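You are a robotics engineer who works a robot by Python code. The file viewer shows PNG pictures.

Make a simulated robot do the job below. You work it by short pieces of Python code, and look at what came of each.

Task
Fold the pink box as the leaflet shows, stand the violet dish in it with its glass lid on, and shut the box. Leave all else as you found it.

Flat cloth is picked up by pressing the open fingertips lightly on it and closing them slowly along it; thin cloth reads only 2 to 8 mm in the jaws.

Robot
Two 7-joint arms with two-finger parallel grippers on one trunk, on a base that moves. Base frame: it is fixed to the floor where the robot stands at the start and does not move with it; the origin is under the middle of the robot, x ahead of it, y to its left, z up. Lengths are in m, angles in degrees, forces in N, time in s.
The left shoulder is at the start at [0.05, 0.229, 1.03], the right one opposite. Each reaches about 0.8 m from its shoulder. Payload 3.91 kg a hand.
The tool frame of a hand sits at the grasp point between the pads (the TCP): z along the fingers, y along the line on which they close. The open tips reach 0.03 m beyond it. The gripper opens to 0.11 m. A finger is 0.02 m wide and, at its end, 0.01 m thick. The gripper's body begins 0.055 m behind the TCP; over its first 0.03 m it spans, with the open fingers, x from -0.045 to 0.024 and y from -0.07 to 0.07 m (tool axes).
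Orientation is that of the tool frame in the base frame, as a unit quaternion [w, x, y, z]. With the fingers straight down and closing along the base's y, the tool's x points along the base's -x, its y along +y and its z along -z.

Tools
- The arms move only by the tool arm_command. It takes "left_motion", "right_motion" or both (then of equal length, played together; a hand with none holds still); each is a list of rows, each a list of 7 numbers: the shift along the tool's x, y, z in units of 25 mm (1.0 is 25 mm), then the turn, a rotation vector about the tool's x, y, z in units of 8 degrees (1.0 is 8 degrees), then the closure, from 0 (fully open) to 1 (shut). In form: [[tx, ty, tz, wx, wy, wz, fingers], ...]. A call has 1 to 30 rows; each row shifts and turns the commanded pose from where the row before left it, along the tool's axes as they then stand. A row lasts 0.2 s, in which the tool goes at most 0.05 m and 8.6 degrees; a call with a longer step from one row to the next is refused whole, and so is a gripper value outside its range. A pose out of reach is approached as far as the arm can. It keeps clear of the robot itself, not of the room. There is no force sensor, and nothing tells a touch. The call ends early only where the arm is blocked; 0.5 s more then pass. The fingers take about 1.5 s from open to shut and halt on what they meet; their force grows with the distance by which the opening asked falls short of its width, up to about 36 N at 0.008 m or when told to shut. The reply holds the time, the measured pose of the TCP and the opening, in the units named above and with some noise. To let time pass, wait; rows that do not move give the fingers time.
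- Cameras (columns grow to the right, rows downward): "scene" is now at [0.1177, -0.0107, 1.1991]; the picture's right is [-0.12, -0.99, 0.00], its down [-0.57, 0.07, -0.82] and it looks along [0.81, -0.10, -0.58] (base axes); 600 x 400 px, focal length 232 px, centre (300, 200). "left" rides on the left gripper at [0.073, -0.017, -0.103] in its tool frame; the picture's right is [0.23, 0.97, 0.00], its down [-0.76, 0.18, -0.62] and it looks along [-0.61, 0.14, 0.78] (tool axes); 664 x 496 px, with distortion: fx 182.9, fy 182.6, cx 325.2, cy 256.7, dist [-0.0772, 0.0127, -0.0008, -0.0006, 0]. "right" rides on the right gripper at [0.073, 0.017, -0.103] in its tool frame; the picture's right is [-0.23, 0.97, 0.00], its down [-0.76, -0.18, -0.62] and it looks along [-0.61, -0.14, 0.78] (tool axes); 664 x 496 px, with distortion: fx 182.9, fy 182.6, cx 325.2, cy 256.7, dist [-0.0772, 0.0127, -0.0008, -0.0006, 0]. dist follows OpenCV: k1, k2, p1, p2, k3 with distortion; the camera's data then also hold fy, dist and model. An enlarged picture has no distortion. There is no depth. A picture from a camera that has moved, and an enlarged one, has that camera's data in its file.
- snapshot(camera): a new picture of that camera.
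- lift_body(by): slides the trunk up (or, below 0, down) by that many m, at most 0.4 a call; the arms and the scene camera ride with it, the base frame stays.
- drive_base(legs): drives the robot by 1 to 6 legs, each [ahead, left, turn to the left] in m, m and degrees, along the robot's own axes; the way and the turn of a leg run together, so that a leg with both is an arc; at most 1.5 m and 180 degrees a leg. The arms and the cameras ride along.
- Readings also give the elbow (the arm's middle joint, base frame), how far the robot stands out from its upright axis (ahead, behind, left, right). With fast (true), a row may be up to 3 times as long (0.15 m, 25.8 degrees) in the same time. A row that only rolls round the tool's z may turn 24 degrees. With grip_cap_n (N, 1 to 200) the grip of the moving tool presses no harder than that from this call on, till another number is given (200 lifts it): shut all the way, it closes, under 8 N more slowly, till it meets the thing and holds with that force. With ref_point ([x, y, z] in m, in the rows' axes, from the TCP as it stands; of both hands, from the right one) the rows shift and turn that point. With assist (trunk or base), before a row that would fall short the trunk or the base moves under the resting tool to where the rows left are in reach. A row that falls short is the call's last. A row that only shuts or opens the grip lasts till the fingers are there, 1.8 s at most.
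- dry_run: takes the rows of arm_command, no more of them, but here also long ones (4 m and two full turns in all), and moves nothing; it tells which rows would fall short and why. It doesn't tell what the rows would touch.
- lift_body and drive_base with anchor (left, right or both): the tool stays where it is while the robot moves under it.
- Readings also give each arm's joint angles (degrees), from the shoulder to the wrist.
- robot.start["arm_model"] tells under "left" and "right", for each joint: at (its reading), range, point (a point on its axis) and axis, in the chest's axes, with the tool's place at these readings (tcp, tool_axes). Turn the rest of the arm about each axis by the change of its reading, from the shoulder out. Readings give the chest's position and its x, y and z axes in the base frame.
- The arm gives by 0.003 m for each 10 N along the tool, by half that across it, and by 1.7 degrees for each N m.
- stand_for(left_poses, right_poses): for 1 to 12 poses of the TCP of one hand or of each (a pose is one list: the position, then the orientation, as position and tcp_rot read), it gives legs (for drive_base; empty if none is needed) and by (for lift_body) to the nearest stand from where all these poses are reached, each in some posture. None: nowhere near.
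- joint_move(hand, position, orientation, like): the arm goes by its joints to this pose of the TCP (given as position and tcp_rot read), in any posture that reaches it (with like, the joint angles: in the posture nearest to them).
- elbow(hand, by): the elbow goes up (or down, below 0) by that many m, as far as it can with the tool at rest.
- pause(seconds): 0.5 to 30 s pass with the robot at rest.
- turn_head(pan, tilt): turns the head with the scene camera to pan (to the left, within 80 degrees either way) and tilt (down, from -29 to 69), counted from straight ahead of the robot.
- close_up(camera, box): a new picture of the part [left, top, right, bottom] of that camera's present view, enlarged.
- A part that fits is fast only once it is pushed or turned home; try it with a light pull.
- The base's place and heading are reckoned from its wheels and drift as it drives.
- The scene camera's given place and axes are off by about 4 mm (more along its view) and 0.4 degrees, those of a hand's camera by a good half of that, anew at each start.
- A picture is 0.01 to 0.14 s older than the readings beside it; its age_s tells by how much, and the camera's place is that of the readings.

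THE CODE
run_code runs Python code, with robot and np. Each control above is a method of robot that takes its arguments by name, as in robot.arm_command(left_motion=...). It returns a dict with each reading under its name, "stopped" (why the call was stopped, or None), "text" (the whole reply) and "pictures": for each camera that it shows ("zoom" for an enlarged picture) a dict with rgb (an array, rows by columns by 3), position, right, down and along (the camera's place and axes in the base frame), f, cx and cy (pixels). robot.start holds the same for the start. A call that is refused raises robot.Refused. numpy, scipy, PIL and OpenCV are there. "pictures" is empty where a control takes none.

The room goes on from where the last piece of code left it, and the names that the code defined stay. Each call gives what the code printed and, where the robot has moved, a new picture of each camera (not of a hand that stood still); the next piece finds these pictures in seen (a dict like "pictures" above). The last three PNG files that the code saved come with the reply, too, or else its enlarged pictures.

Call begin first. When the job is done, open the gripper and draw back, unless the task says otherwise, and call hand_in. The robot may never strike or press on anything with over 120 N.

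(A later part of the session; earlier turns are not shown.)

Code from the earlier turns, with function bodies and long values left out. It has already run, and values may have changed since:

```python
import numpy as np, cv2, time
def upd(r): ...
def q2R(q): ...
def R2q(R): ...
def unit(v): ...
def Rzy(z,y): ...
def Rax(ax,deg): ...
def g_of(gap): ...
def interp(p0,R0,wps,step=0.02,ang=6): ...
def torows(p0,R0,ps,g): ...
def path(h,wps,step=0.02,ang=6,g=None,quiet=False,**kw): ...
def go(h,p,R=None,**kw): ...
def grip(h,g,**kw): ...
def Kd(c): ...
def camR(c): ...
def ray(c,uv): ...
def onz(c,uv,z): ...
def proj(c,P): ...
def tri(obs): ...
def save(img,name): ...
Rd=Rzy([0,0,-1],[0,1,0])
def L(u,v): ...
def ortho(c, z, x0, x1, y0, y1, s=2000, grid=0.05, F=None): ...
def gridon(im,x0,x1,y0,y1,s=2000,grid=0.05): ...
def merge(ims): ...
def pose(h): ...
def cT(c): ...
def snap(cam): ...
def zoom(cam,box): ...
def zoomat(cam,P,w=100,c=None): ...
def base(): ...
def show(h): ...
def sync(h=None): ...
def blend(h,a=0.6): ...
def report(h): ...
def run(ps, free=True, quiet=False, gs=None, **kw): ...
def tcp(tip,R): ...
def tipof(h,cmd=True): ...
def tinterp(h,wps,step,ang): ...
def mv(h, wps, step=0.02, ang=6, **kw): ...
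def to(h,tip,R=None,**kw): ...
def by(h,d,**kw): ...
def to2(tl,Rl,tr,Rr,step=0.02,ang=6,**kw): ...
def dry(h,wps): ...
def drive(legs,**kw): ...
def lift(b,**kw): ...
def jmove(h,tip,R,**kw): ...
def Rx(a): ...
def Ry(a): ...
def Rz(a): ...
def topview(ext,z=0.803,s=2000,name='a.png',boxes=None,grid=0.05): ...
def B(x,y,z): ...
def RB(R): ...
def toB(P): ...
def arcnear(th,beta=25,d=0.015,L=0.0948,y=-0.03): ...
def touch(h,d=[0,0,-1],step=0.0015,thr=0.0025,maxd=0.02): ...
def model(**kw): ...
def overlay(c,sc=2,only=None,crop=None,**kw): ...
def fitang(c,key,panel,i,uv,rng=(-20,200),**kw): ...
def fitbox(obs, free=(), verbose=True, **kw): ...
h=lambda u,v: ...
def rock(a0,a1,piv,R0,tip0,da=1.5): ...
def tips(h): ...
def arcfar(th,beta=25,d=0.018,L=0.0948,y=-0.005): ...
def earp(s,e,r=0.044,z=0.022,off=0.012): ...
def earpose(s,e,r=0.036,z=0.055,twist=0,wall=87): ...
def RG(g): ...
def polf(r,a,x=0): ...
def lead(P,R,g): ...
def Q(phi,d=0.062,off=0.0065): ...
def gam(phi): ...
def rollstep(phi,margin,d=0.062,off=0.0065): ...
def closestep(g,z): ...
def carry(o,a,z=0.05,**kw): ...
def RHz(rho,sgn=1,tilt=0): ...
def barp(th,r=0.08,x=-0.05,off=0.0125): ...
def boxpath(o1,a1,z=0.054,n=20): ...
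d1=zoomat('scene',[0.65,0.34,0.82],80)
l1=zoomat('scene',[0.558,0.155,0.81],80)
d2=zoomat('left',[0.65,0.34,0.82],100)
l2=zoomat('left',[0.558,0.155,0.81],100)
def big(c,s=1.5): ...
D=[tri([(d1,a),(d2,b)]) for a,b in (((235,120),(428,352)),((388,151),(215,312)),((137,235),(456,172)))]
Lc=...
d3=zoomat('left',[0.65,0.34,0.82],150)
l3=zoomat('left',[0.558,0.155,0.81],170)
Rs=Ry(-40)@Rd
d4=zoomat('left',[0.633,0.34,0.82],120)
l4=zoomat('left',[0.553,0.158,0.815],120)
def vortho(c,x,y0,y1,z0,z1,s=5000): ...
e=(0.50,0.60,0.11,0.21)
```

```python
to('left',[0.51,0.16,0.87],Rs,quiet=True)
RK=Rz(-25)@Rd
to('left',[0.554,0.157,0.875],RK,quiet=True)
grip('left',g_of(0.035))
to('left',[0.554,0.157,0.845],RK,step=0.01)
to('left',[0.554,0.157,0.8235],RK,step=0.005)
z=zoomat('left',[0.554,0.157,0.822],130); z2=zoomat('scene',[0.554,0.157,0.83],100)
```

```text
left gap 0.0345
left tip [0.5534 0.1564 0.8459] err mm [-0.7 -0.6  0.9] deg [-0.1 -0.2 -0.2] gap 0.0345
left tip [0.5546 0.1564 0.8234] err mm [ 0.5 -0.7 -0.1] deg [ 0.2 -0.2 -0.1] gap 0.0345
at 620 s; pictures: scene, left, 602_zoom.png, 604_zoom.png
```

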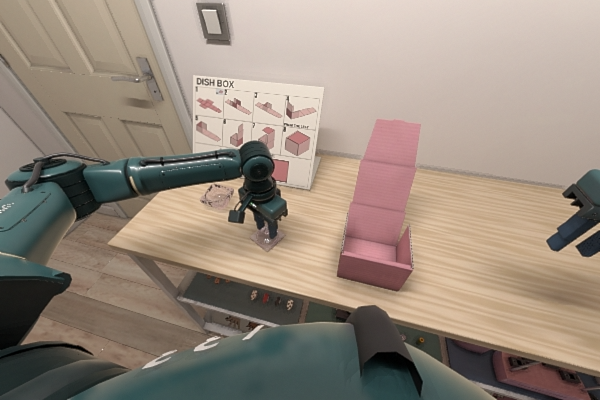

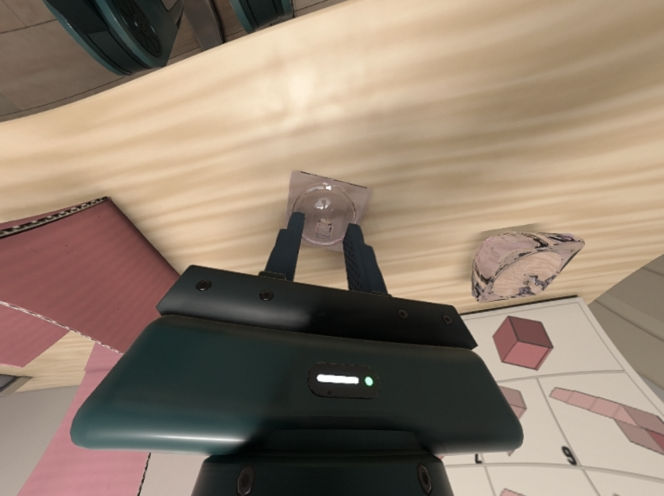

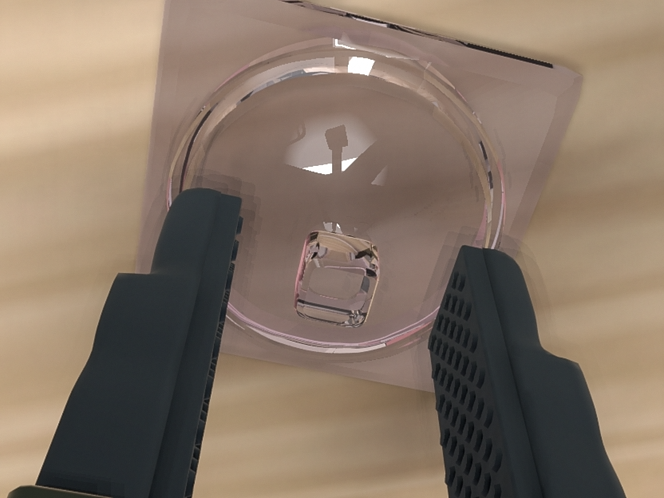

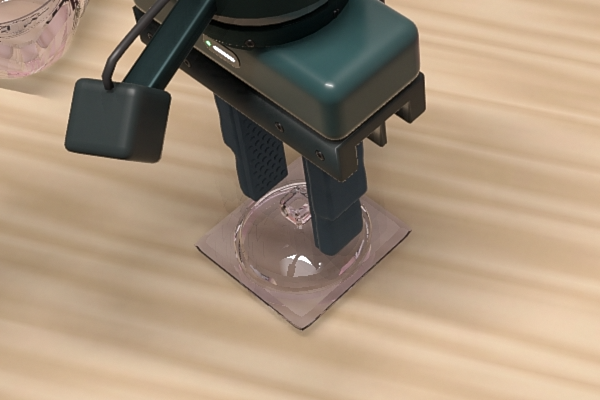

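```python
to('left',[0.554,0.157,0.8225],RK,step=0.005,quiet=True)
grip('left',1.0,grip_cap_n=12)
report('left'); tg=tipof('left',False).copy()
to('left',[0.554,0.157,0.835],RK,step=0.004,free=False)
to('left',[0.554,0.157,0.885],RK,step=0.01)
RD=Rz(-1)@Rd
to('left',[0.635,0.340,0.885],RD,step=0.012)
to('left',[0.635,0.340,0.871],RD,step=0.005)
z=zoomat('left',[0.635,0.34,0.845],170); z2=zoomat('scene',[0.635,0.34,0.845],80)
```

```text
left gap 0.0113
left tip [0.5537 0.158  0.8221] err mm [-0.1  0.3 -0.1] deg [ 0.1 -0.1  0.1] gap 0.0113
left tip [0.5543 0.1574 0.8344] err mm [ 0.4  0.3 -0.6] deg [0.2 0.2 0.1] gap 0.0113
left tip [0.5545 0.1573 0.8846] err mm [ 0.5  0.2 -0.4] deg [0.2 0.2 0. ] gap 0.0113
left tip [0.6337 0.3414 0.8825] err mm [-1.3  1.4 -2.5] deg [-0.  -0.1  0. ] gap 0.0113
left tip [0.6355 0.3394 0.871 ] err mm [ 0.4 -0.6 -0. ] deg [ 0.1 -0.1  0. ] gap 0.0113
at 630 s; pictures: scene, left, 613_zoom.png, 615_zoom.png
```

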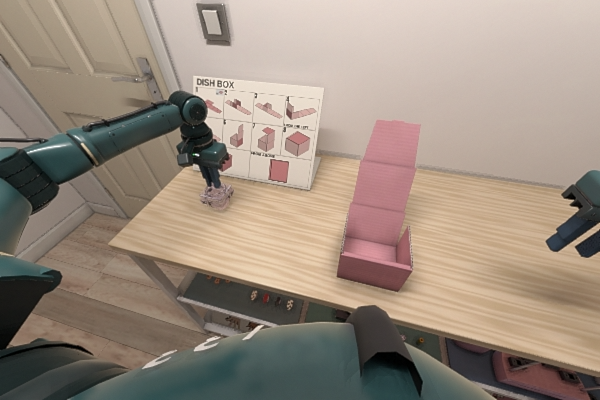

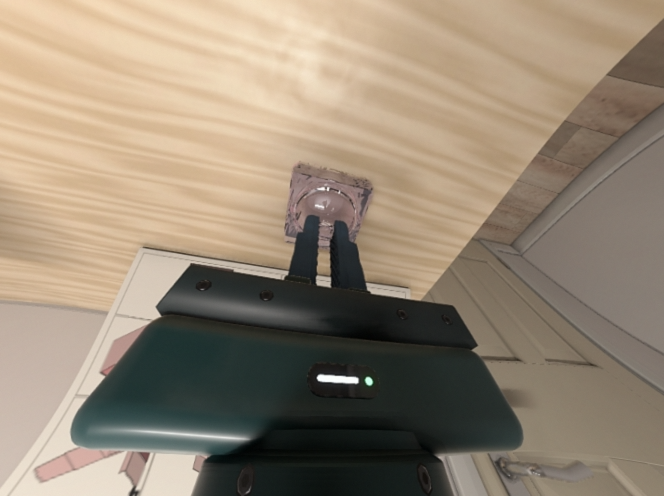

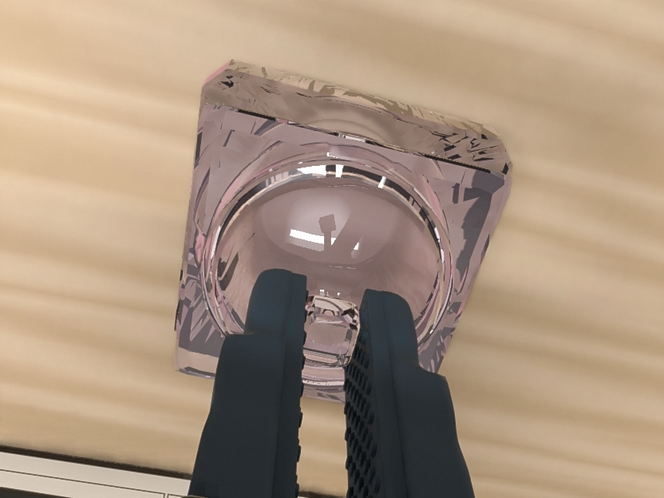

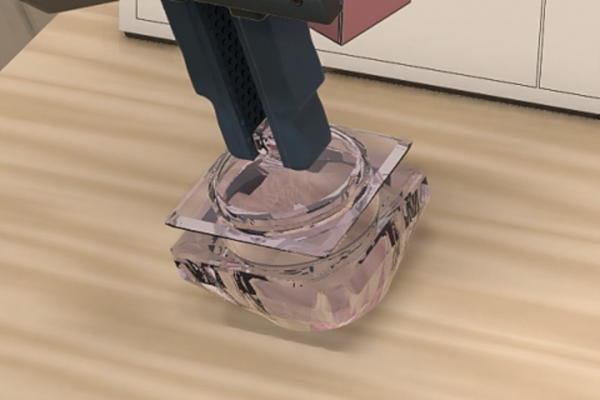

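```python
e=(0.585,0.685,0.29,0.39)
save(np.vstack([np.hstack([gridon(ortho(c,zz_,*e,s=5000),*e,s=5000,grid=0.01) for c in (z2,z)]) for zz_ in (0.853,0.841)]),'b.png')
P=[onz(z2,uv,0.8525) for uv in ((165,222),(324,258),(411,144))]; print(P,(P[0]+P[2])/2)
```

```text
[array([0.6036, 0.3769, 0.8525]), array([0.6018, 0.3102, 0.8525]), array([0.6675, 0.3084, 0.8525])] [0.6356 0.3427 0.8525]
at 630 s; pictures: b.png
```

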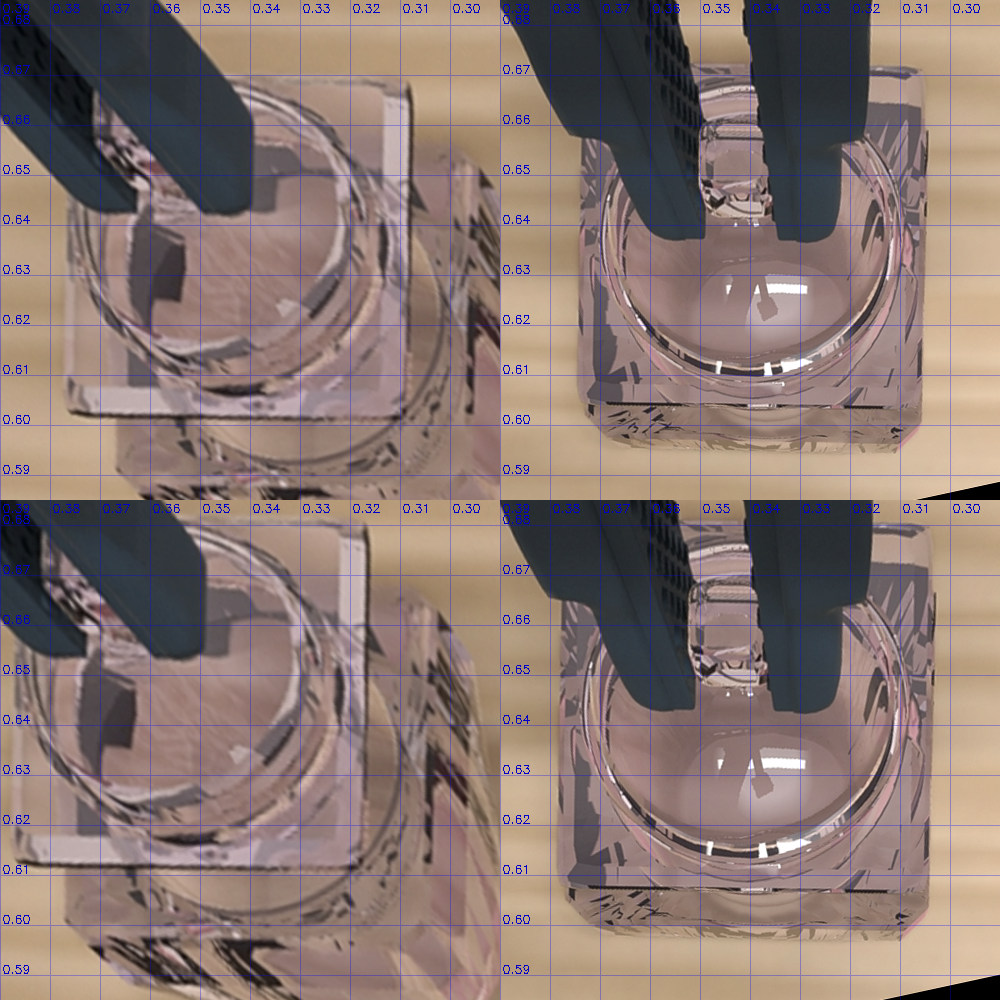

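```python
to('left',[0.6338,0.3392,0.866],RD,step=0.003)
for i in range(10):
    by('left',[0,0,-0.001],free=False,quiet=True)
    m=tipof('left',False); c_=tipof('left'); print(m,round((m[2]-c_[2])*1000,1))
    if m[2]-c_[2]>0.0017: break
z=zoomat('left',[0.635,0.34,0.845],170); z2=zoomat('scene',[0.635,0.34,0.845],80)
```

```text
left tip [0.6348 0.34   0.8673] err mm [0.9 0.8 1.3] deg [-0.  -0.1  0. ] gap 0.0113
[0.6344 0.3396 0.8671] 1.3
[0.6344 0.3392 0.865 ] 0.2
[0.6343 0.3392 0.8649] 1.1
[0.634  0.34   0.8646] 1.8
at 633 s; pictures: scene, left, 623_zoom.png, 625_zoom.png
```

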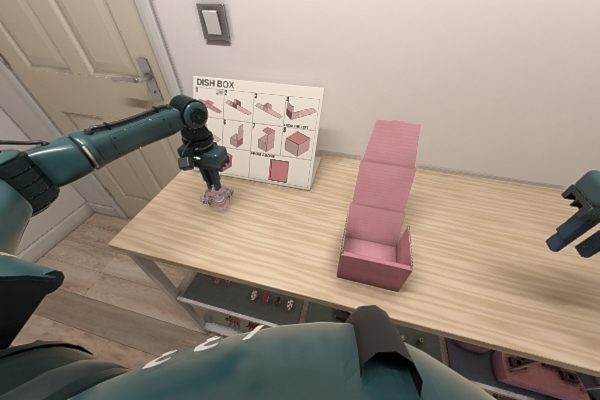

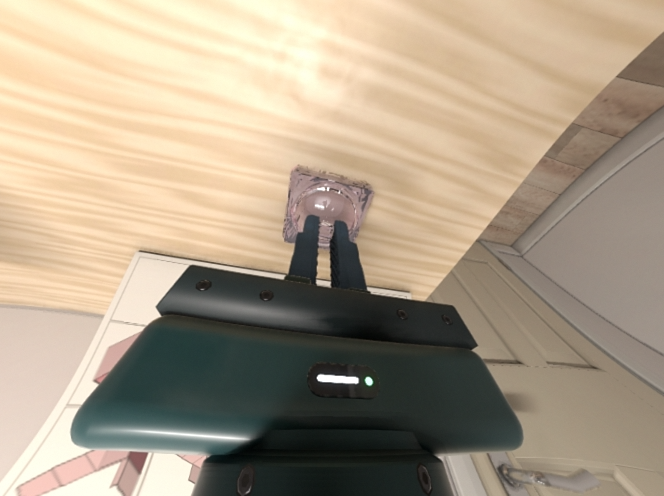

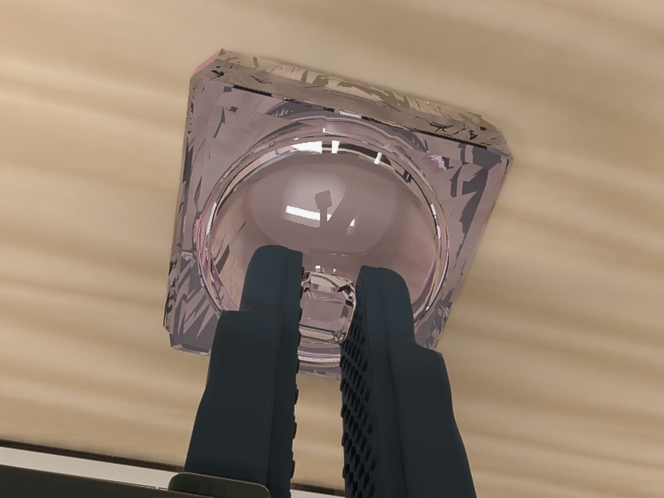

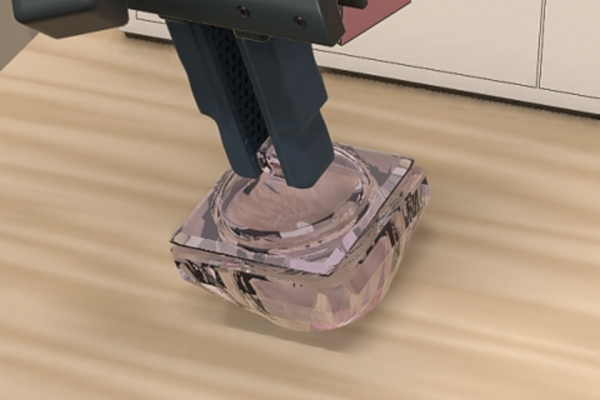

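```python
for i in range(7):
    by('left',[0,0,-0.001],free=False,quiet=True)
    m=tipof('left',False); c_=tipof('left'); print(m,round((m[2]-c_[2])*1000,1))
    if m[2]-c_[2]>0.0027: break
z=zoomat('left',[0.635,0.34,0.845],170); z2=zoomat('scene',[0.635,0.34,0.845],80)
```

```text
[0.634  0.3399 0.8646] 2.8
at 634 s; pictures: scene, 629_zoom.png, 631_zoom.png
```

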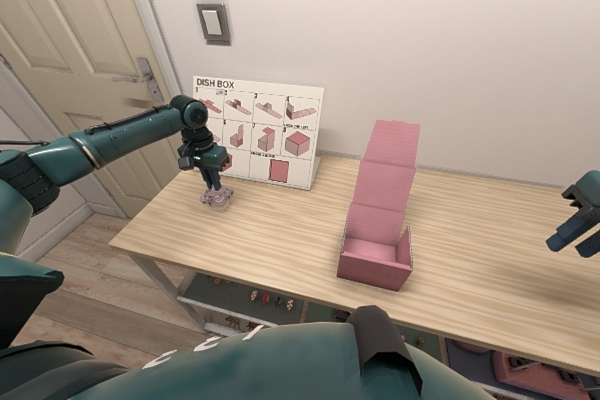

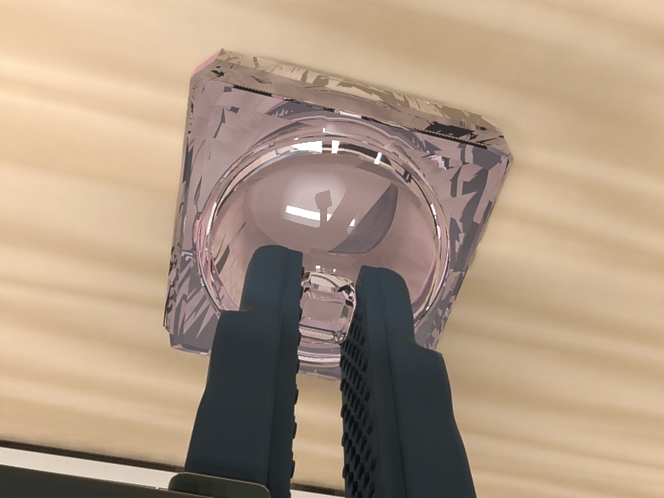

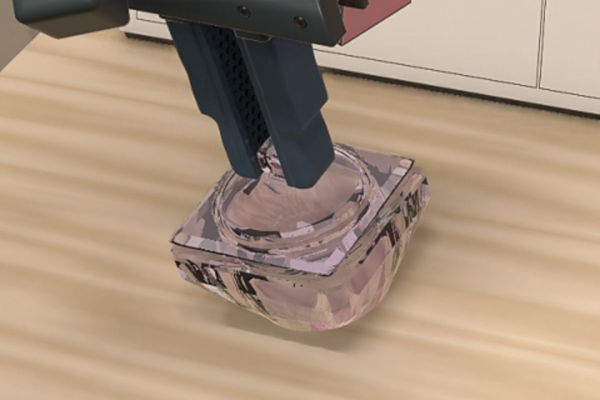

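```python
by('left',[0,0,0.002],free=False)
def fine(cam,P,w):
    return zoomat(cam,P,w)
z=zoomat('left',[0.633,0.34,0.845],130); z2=zoomat('scene',[0.635,0.34,0.84],60)
e=(0.59,0.68,0.295,0.385)
save(np.vstack([np.hstack([gridon(ortho(c,zz_,*e,s=7000),*e,s=7000,grid=0.01) for c in (a_,b_)]) for zz_,a_,b_ in ((0.848,z2,z),(0.8417,d1,d2))]),'b.png')
```

```text
left tip [0.6341 0.3396 0.8646] err mm [-0.3 -0.1  0.8] deg [0.  0.1 0. ] gap 0.0113
at 634 s; pictures: scene, b.png
```

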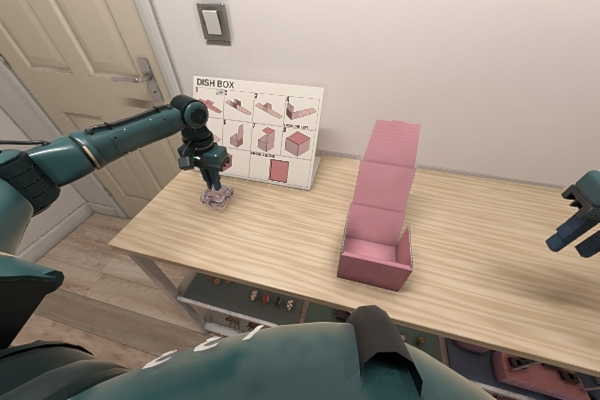

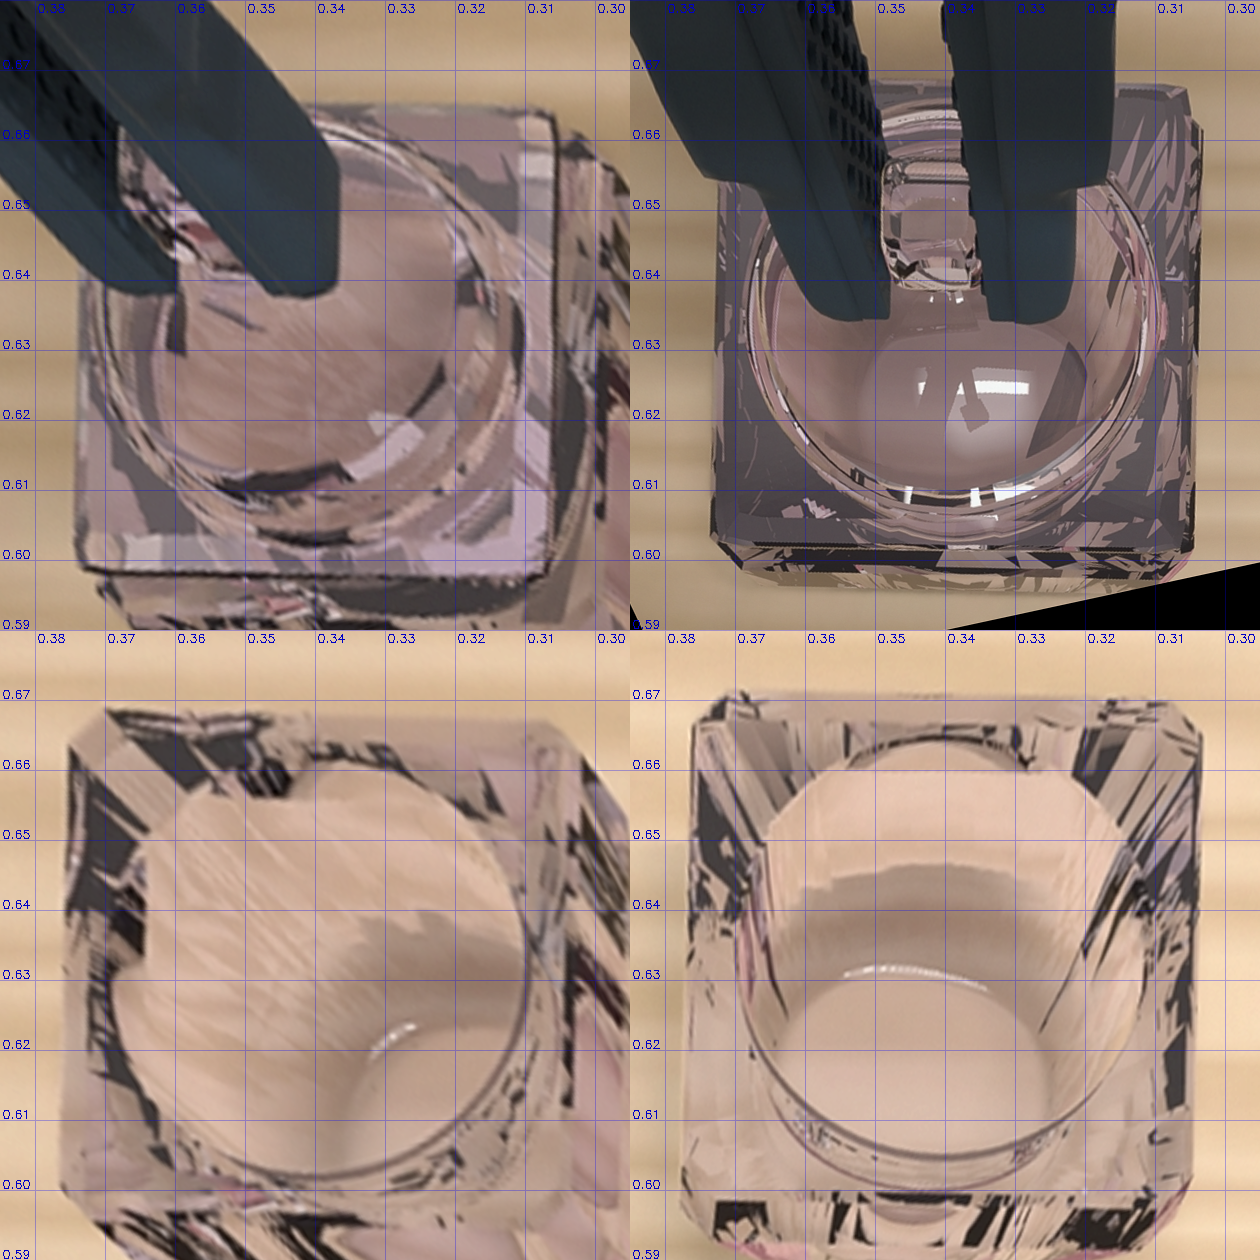

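```python
grip('left',g_of(0.035))
z2=zoomat('scene',[0.635,0.34,0.84],60)
to('left',[0.634,0.34,0.90],RD,step=0.01,quiet=True)
grip('left',0.0,grip_cap_n=200)
to('left',[0.56,0.34,0.89],Rs,quiet=True); to('left',[0.56,0.345,0.815],Ry(-45)@Rd,step=0.012)
d5=zoomat('left',[0.633,0.34,0.83],120)
save(np.hstack([vortho(d4,0.633,0.28,0.40,0.78,0.885),vortho(d5,0.633,0.28,0.40,0.78,0.885)]),'a.png'); save(z2['rgb'],'b.png'); print(d5['position'])
```

```text
left gap 0.0353
left gap 0.1096
left tip [0.559  0.3448 0.8143] err mm [-0.9 -0.2 -0.6] deg [0.  0.3 0.1] gap 0.1096
[0.4162 0.328  0.8562]
at 641 s; pictures: scene, left, a.png, b.png
```

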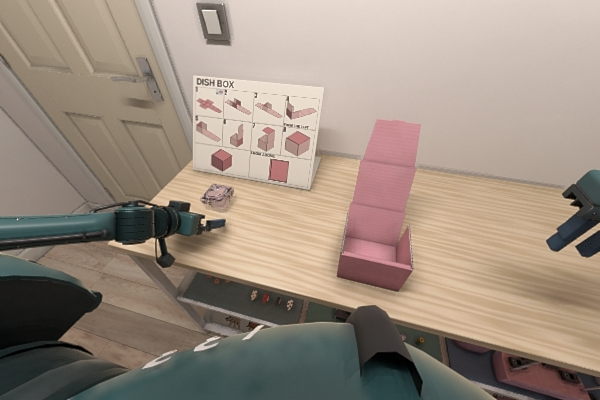

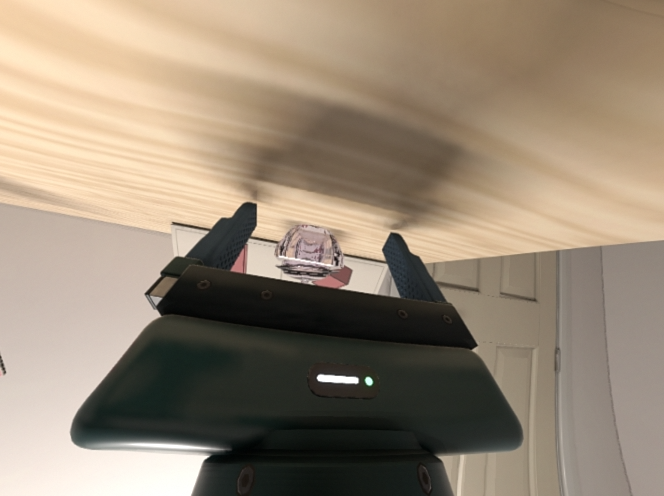

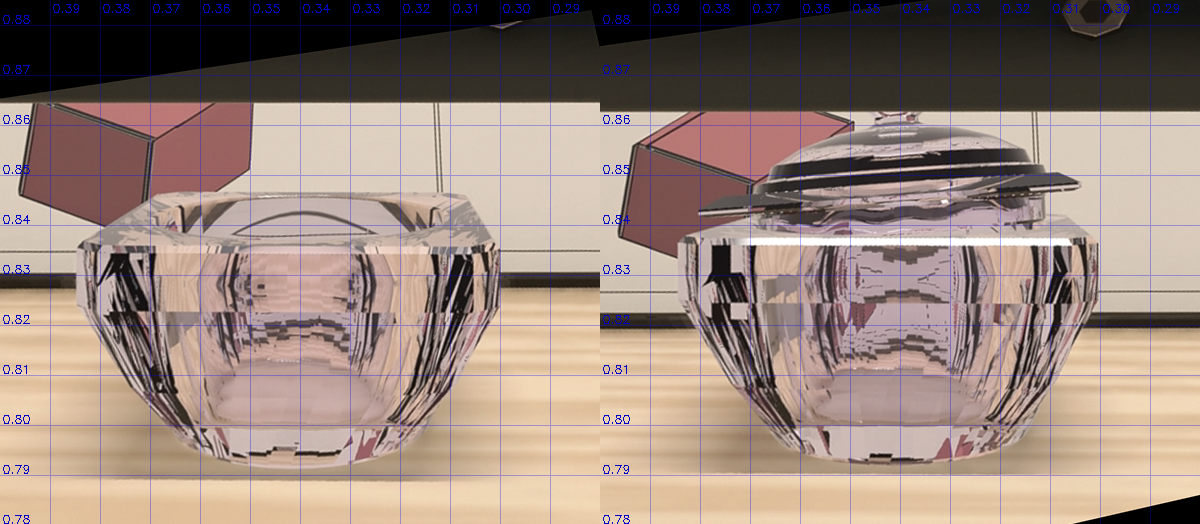

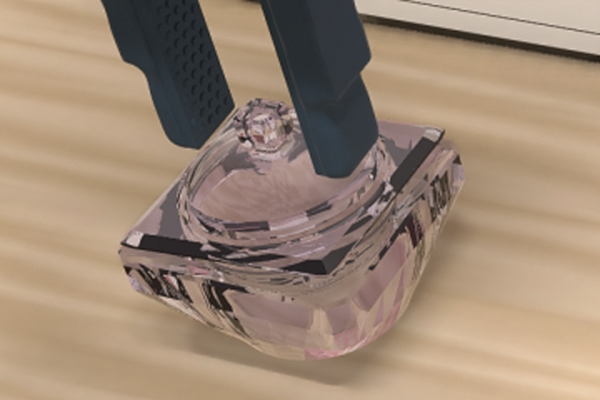

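```python
to('left',[0.56,0.34,0.885],Rs,quiet=True)
to('left',[0.634,0.352,0.89],RD,quiet=True)
to('left',[0.634,0.355,0.86],RD,step=0.01,quiet=True)
to('left',[0.634,0.355,0.8445],RD,step=0.004)
zs_=[]
for y in (0.3605,0.3625,0.364):
    to('left',[0.634,y,0.8445],RD,step=0.002,free=False); 
    zs_.append(zoomat('scene',[0.635,0.34,0.84],60)['rgb'])
to('left',[0.634,0.353,0.8445],RD,step=0.003,free=False)
zs_.append(zoomat('scene',[0.635,0.34,0.84],60)['rgb'])
save(np.vstack([np.hstack(zs_[:2]),np.hstack(zs_[2:])]),'a.png')
z=zoomat('left',[0.633,0.34,0.845],150); save(z['rgb'],'b.png')
```

```text
left tip [0.6354 0.3558 0.8442] err mm [ 1.4  0.8 -0.3] deg [0.  0.1 0. ] gap 0.1096
left tip [0.6333 0.3614 0.8455] err mm [-0.6  0.9  1. ] deg [0.  0.1 0. ] gap 0.1096
left tip [0.6346 0.362  0.8445] err mm [ 0.7 -0.5 -0. ] deg [0.  0.1 0. ] gap 0.11
left tip [0.6338 0.3637 0.8451] err mm [-0.1 -0.3  0.6] deg [0.  0.1 0. ] gap 0.11
left tip [0.6338 0.3525 0.8443] err mm [-0.2 -0.5 -0.2] deg [0.1 0.1 0. ] gap 0.1099
at 650 s; pictures: scene, left, a.png, b.png
```

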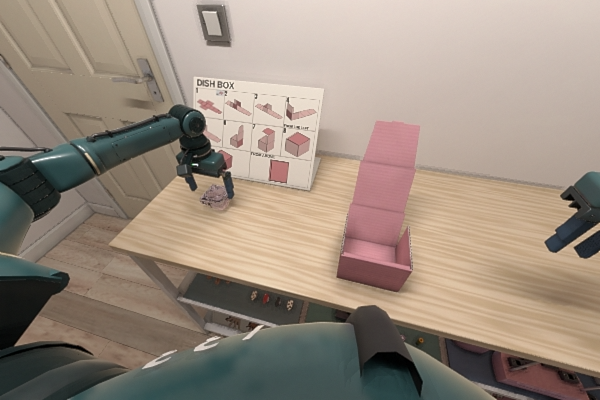

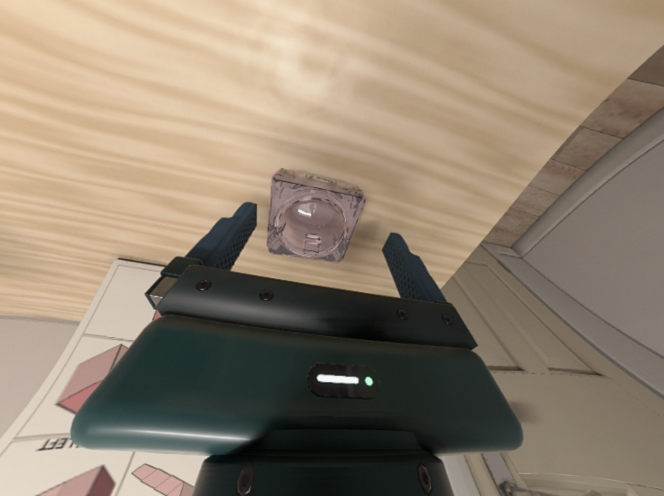

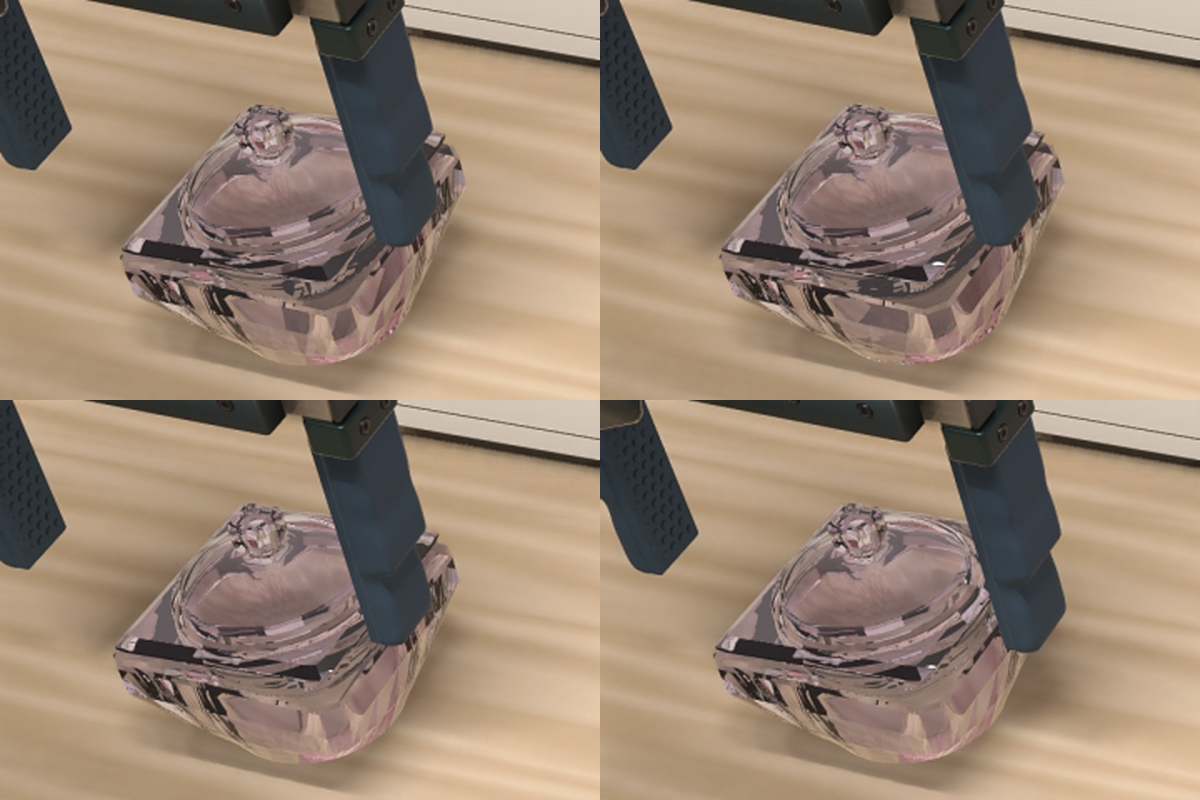

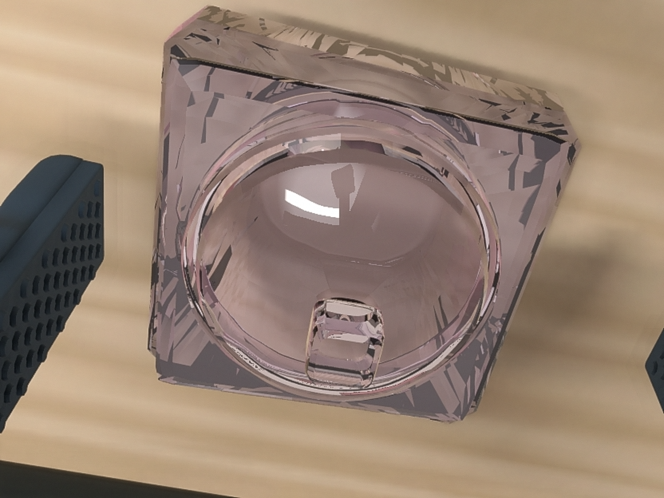

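```python
to('left',[0.634,0.3415,0.8445],RD,step=0.004,quiet=True)
to('left',[0.634,0.3415,0.826],RD,step=0.004)
grip('left',g_of(0.06),grip_cap_n=8)
upd(robot.pause(seconds=1)); report('left'); yc=tipof('left',False).copy()
z=zoomat('left',[0.633,0.34,0.845],170); save(z['rgb'],'a.png')
grip('left',g_of(0.09))
by('left',[0,0,0.0375],step=0.006,free=False)
grip('left',g_of(0.03))
z=zoomat('left',[0.633,0.34,0.855],150); save(z['rgb'],'b.png')
z2=zoomat('scene',[0.635,0.34,0.84],60); save(z2['rgb'],'c.png')
```

```text
left tip [0.6323 0.3418 0.8277] err mm [-1.6  0.2  1.7] deg [0.1 0.1 0. ] gap 0.1099
left gap 0.0733
left tip [0.6323 0.342  0.8277] err mm [-0.7  0.3  0.7] deg [0.1 0.  0.1] gap 0.0733
left gap 0.0894
left tip [0.6353 0.3402 0.8651] err mm [ 2.3 -1.5  0.6] deg [0. 0. 0.] gap 0.0894
left gap 0.0324
at 663 s; pictures: scene, left, a.png, b.png, c.png
```

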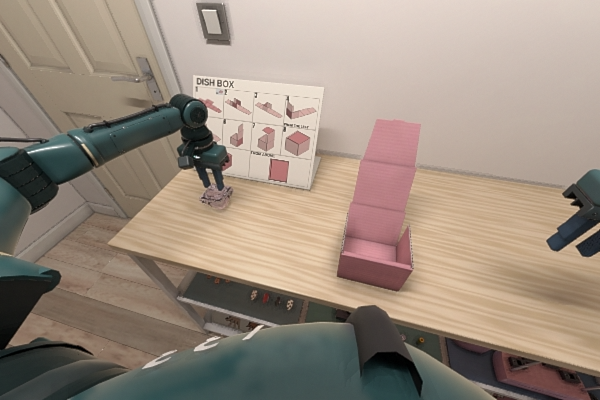

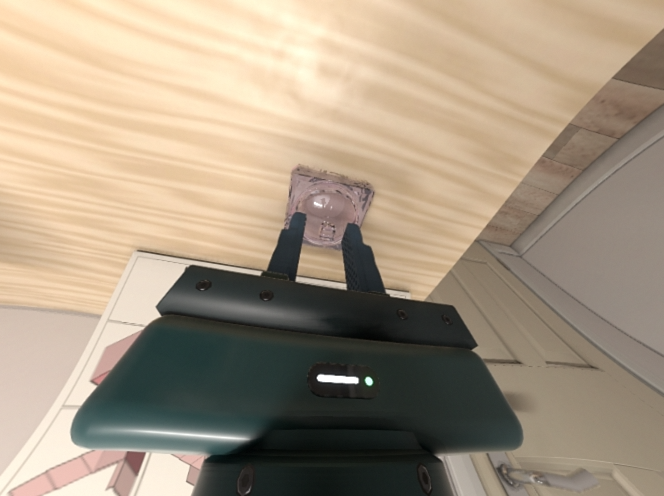

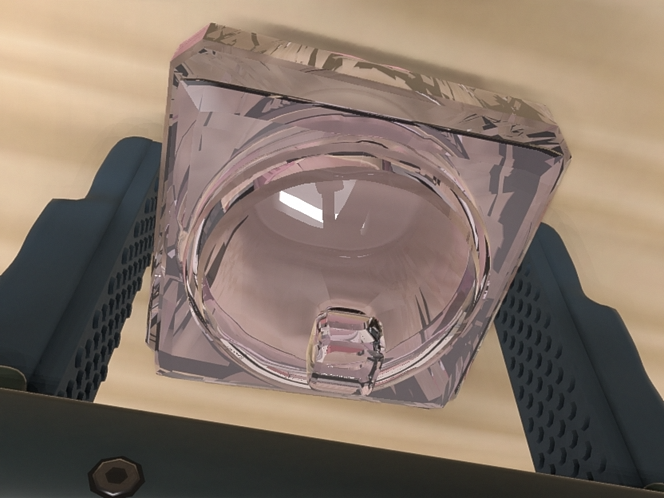

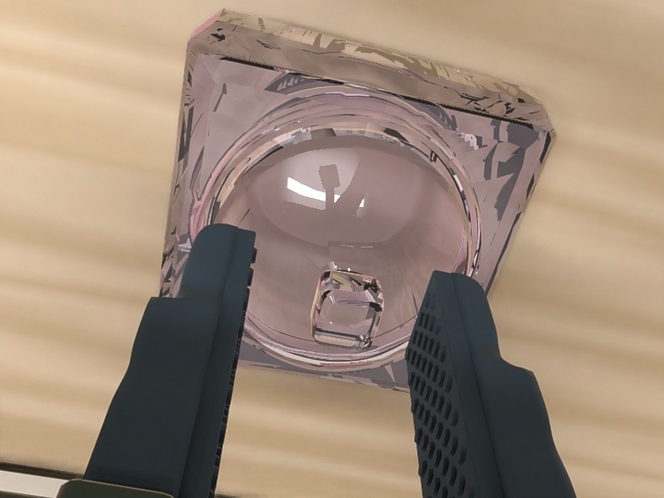

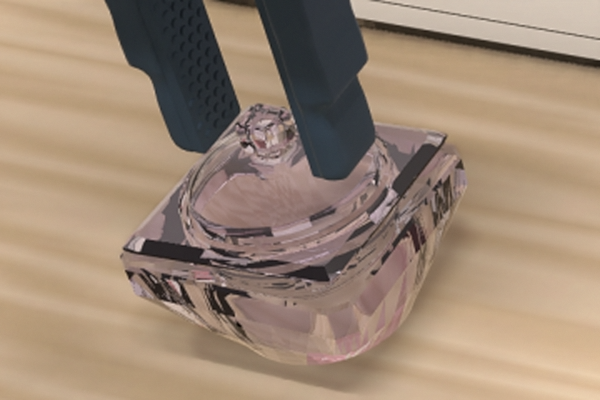

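```python
def settle(h,target,n=6,tol=0.0005,mask=(1,1,1)):
    for i in range(n):
        e=(np.array(target)-tipof(h,False))*np.array(mask)
        if np.abs(e).max()<tol: break
        by(h,0.7*e,free=False,quiet=True)
    print('settled',tipof(h,False),'cmd',tipof(h))
settle('left',[0.634,0.342,0.8640])
grip('left',1.0,grip_cap_n=15); upd(robot.pause(seconds=1)); report('left')
for i in range(10):
    by('left',[0,0,-0.001],free=False,quiet=True)
    m=tipof('left',False); c_=tipof('left'); print(m,round((m[2]-c_[2])*1000,1))
    if m[2]-c_[2]>0.004: break
z=zoomat('left',[0.633,0.34,0.855],150); save(z['rgb'],'b.png')
z2=zoomat('scene',[0.635,0.34,0.84],60); save(z2['rgb'],'c.png')
```

```text
settled [0.6337 0.3423 0.8639] cmd [0.6321 0.3428 0.865 ]
left gap 0.0113
left tip [0.6337 0.3424 0.8637] err mm [ 1.6 -0.4 -1.3] deg [0. 0. 0.] gap 0.0113
[0.6337 0.3424 0.8636] -0.4
[0.6337 0.3424 0.8636] 0.6
[0.6335 0.3424 0.8636] 1.6
[0.6335 0.3424 0.8636] 2.6
[0.6335 0.3424 0.8635] 3.5
[0.6335 0.3424 0.8635] 4.5
at 670 s; pictures: scene, left, b.png, c.png
```

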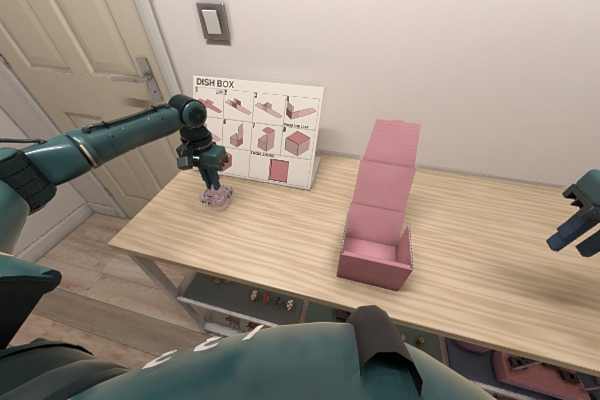

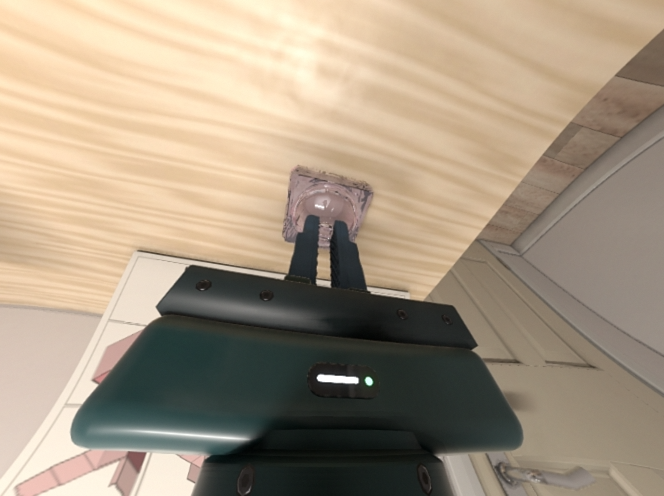

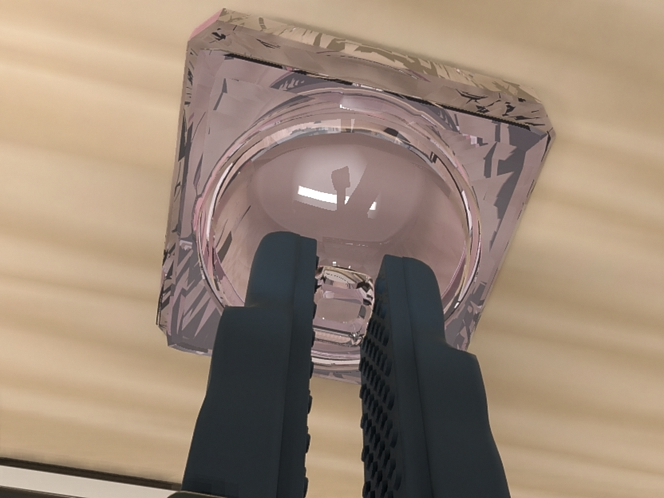

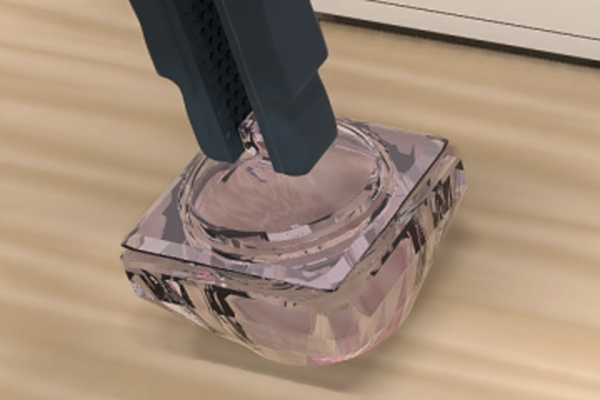

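```python
by('left',[0,0,0.004],step=0.002,free=False,quiet=True)
grip('left',g_of(0.035))
z2=zoomat('scene',[0.635,0.34,0.84],60)
to('left',[0.634,0.342,0.90],RD,step=0.01,quiet=True)
grip('left',0.0,grip_cap_n=200)
to('left',[0.56,0.34,0.89],Rs,quiet=True); to('left',[0.56,0.345,0.815],Ry(-45)@Rd,step=0.012)
d6=zoomat('left',[0.633,0.34,0.83],120)
save(np.hstack([vortho(d5,0.633,0.28,0.40,0.78,0.885),vortho(d6,0.633,0.28,0.40,0.78,0.885)]),'a.png'); save(z2['rgb'],'b.png'); print(d6['position'])
```

```text
left gap 0.0355
left gap 0.1098
left tip [0.5595 0.3464 0.8158] err mm [-0.4  1.3  1. ] deg [0.2 0.4 0.1] gap 0.1098
[0.4158 0.3283 0.8578]
at 678 s; pictures: scene, left, a.png, b.png
```

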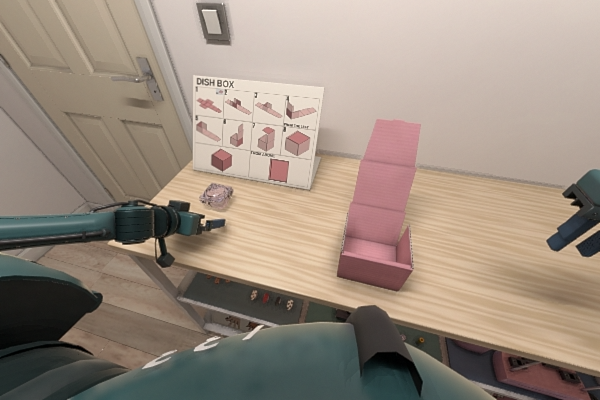

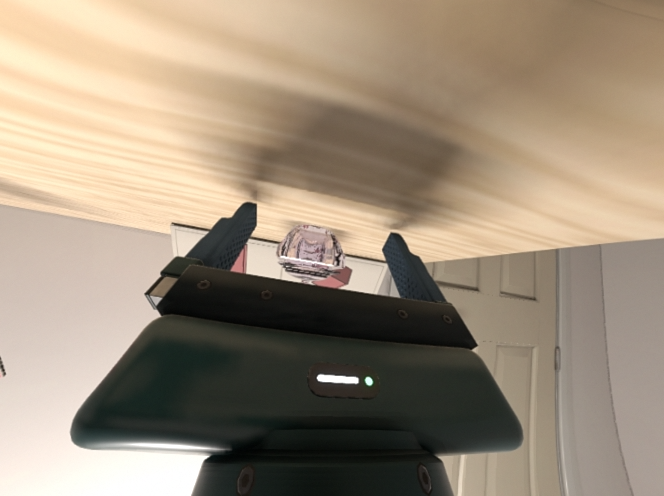

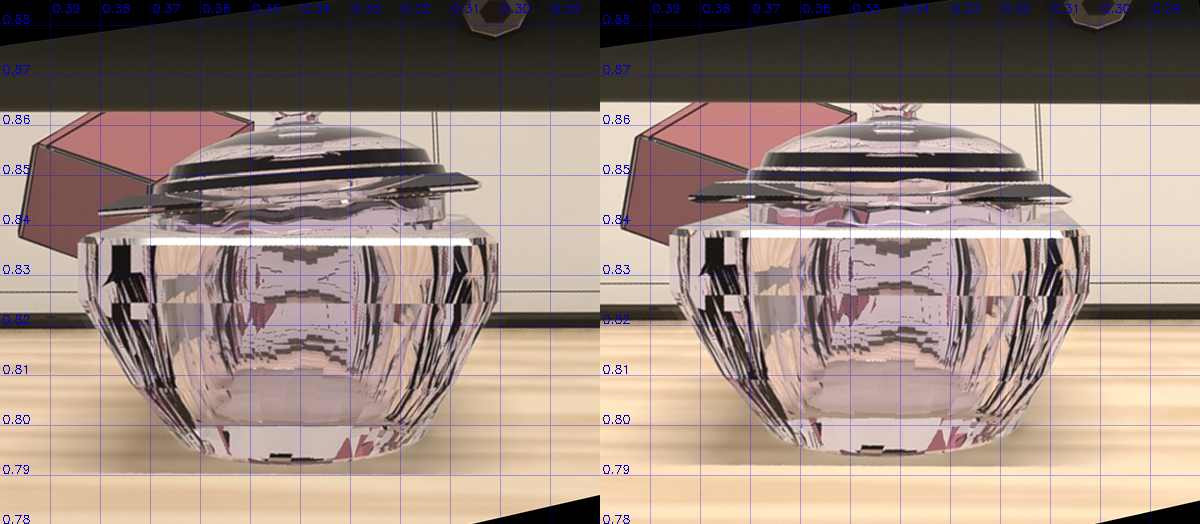

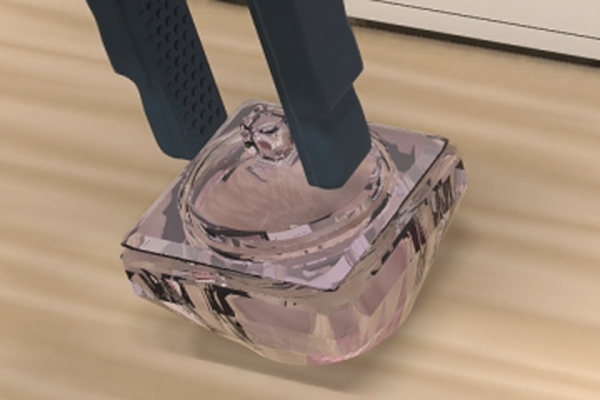

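```python
def crop(c,b,s): return cv2.resize(c['rgb'][b[1]:b[3],b[0]:b[2]],None,fx=s,fy=s,interpolation=cv2.INTER_CUBIC)
save(crop(d1,(120,100,410,330),4),'a.png')
save(np.vstack([vortho(d4,0.633,0.295,0.39,0.815,0.855,s=13000),vortho(l4,0.5535,0.112,0.207,0.78,0.84,s=13000)[:,:1234+1]][:1]),'b.png')
save(vortho(l4,0.5535,0.112,0.207,0.78,0.84,s=13000),'c.png')
```

```text
at 678 s; pictures: a.png, b.png, c.png
```

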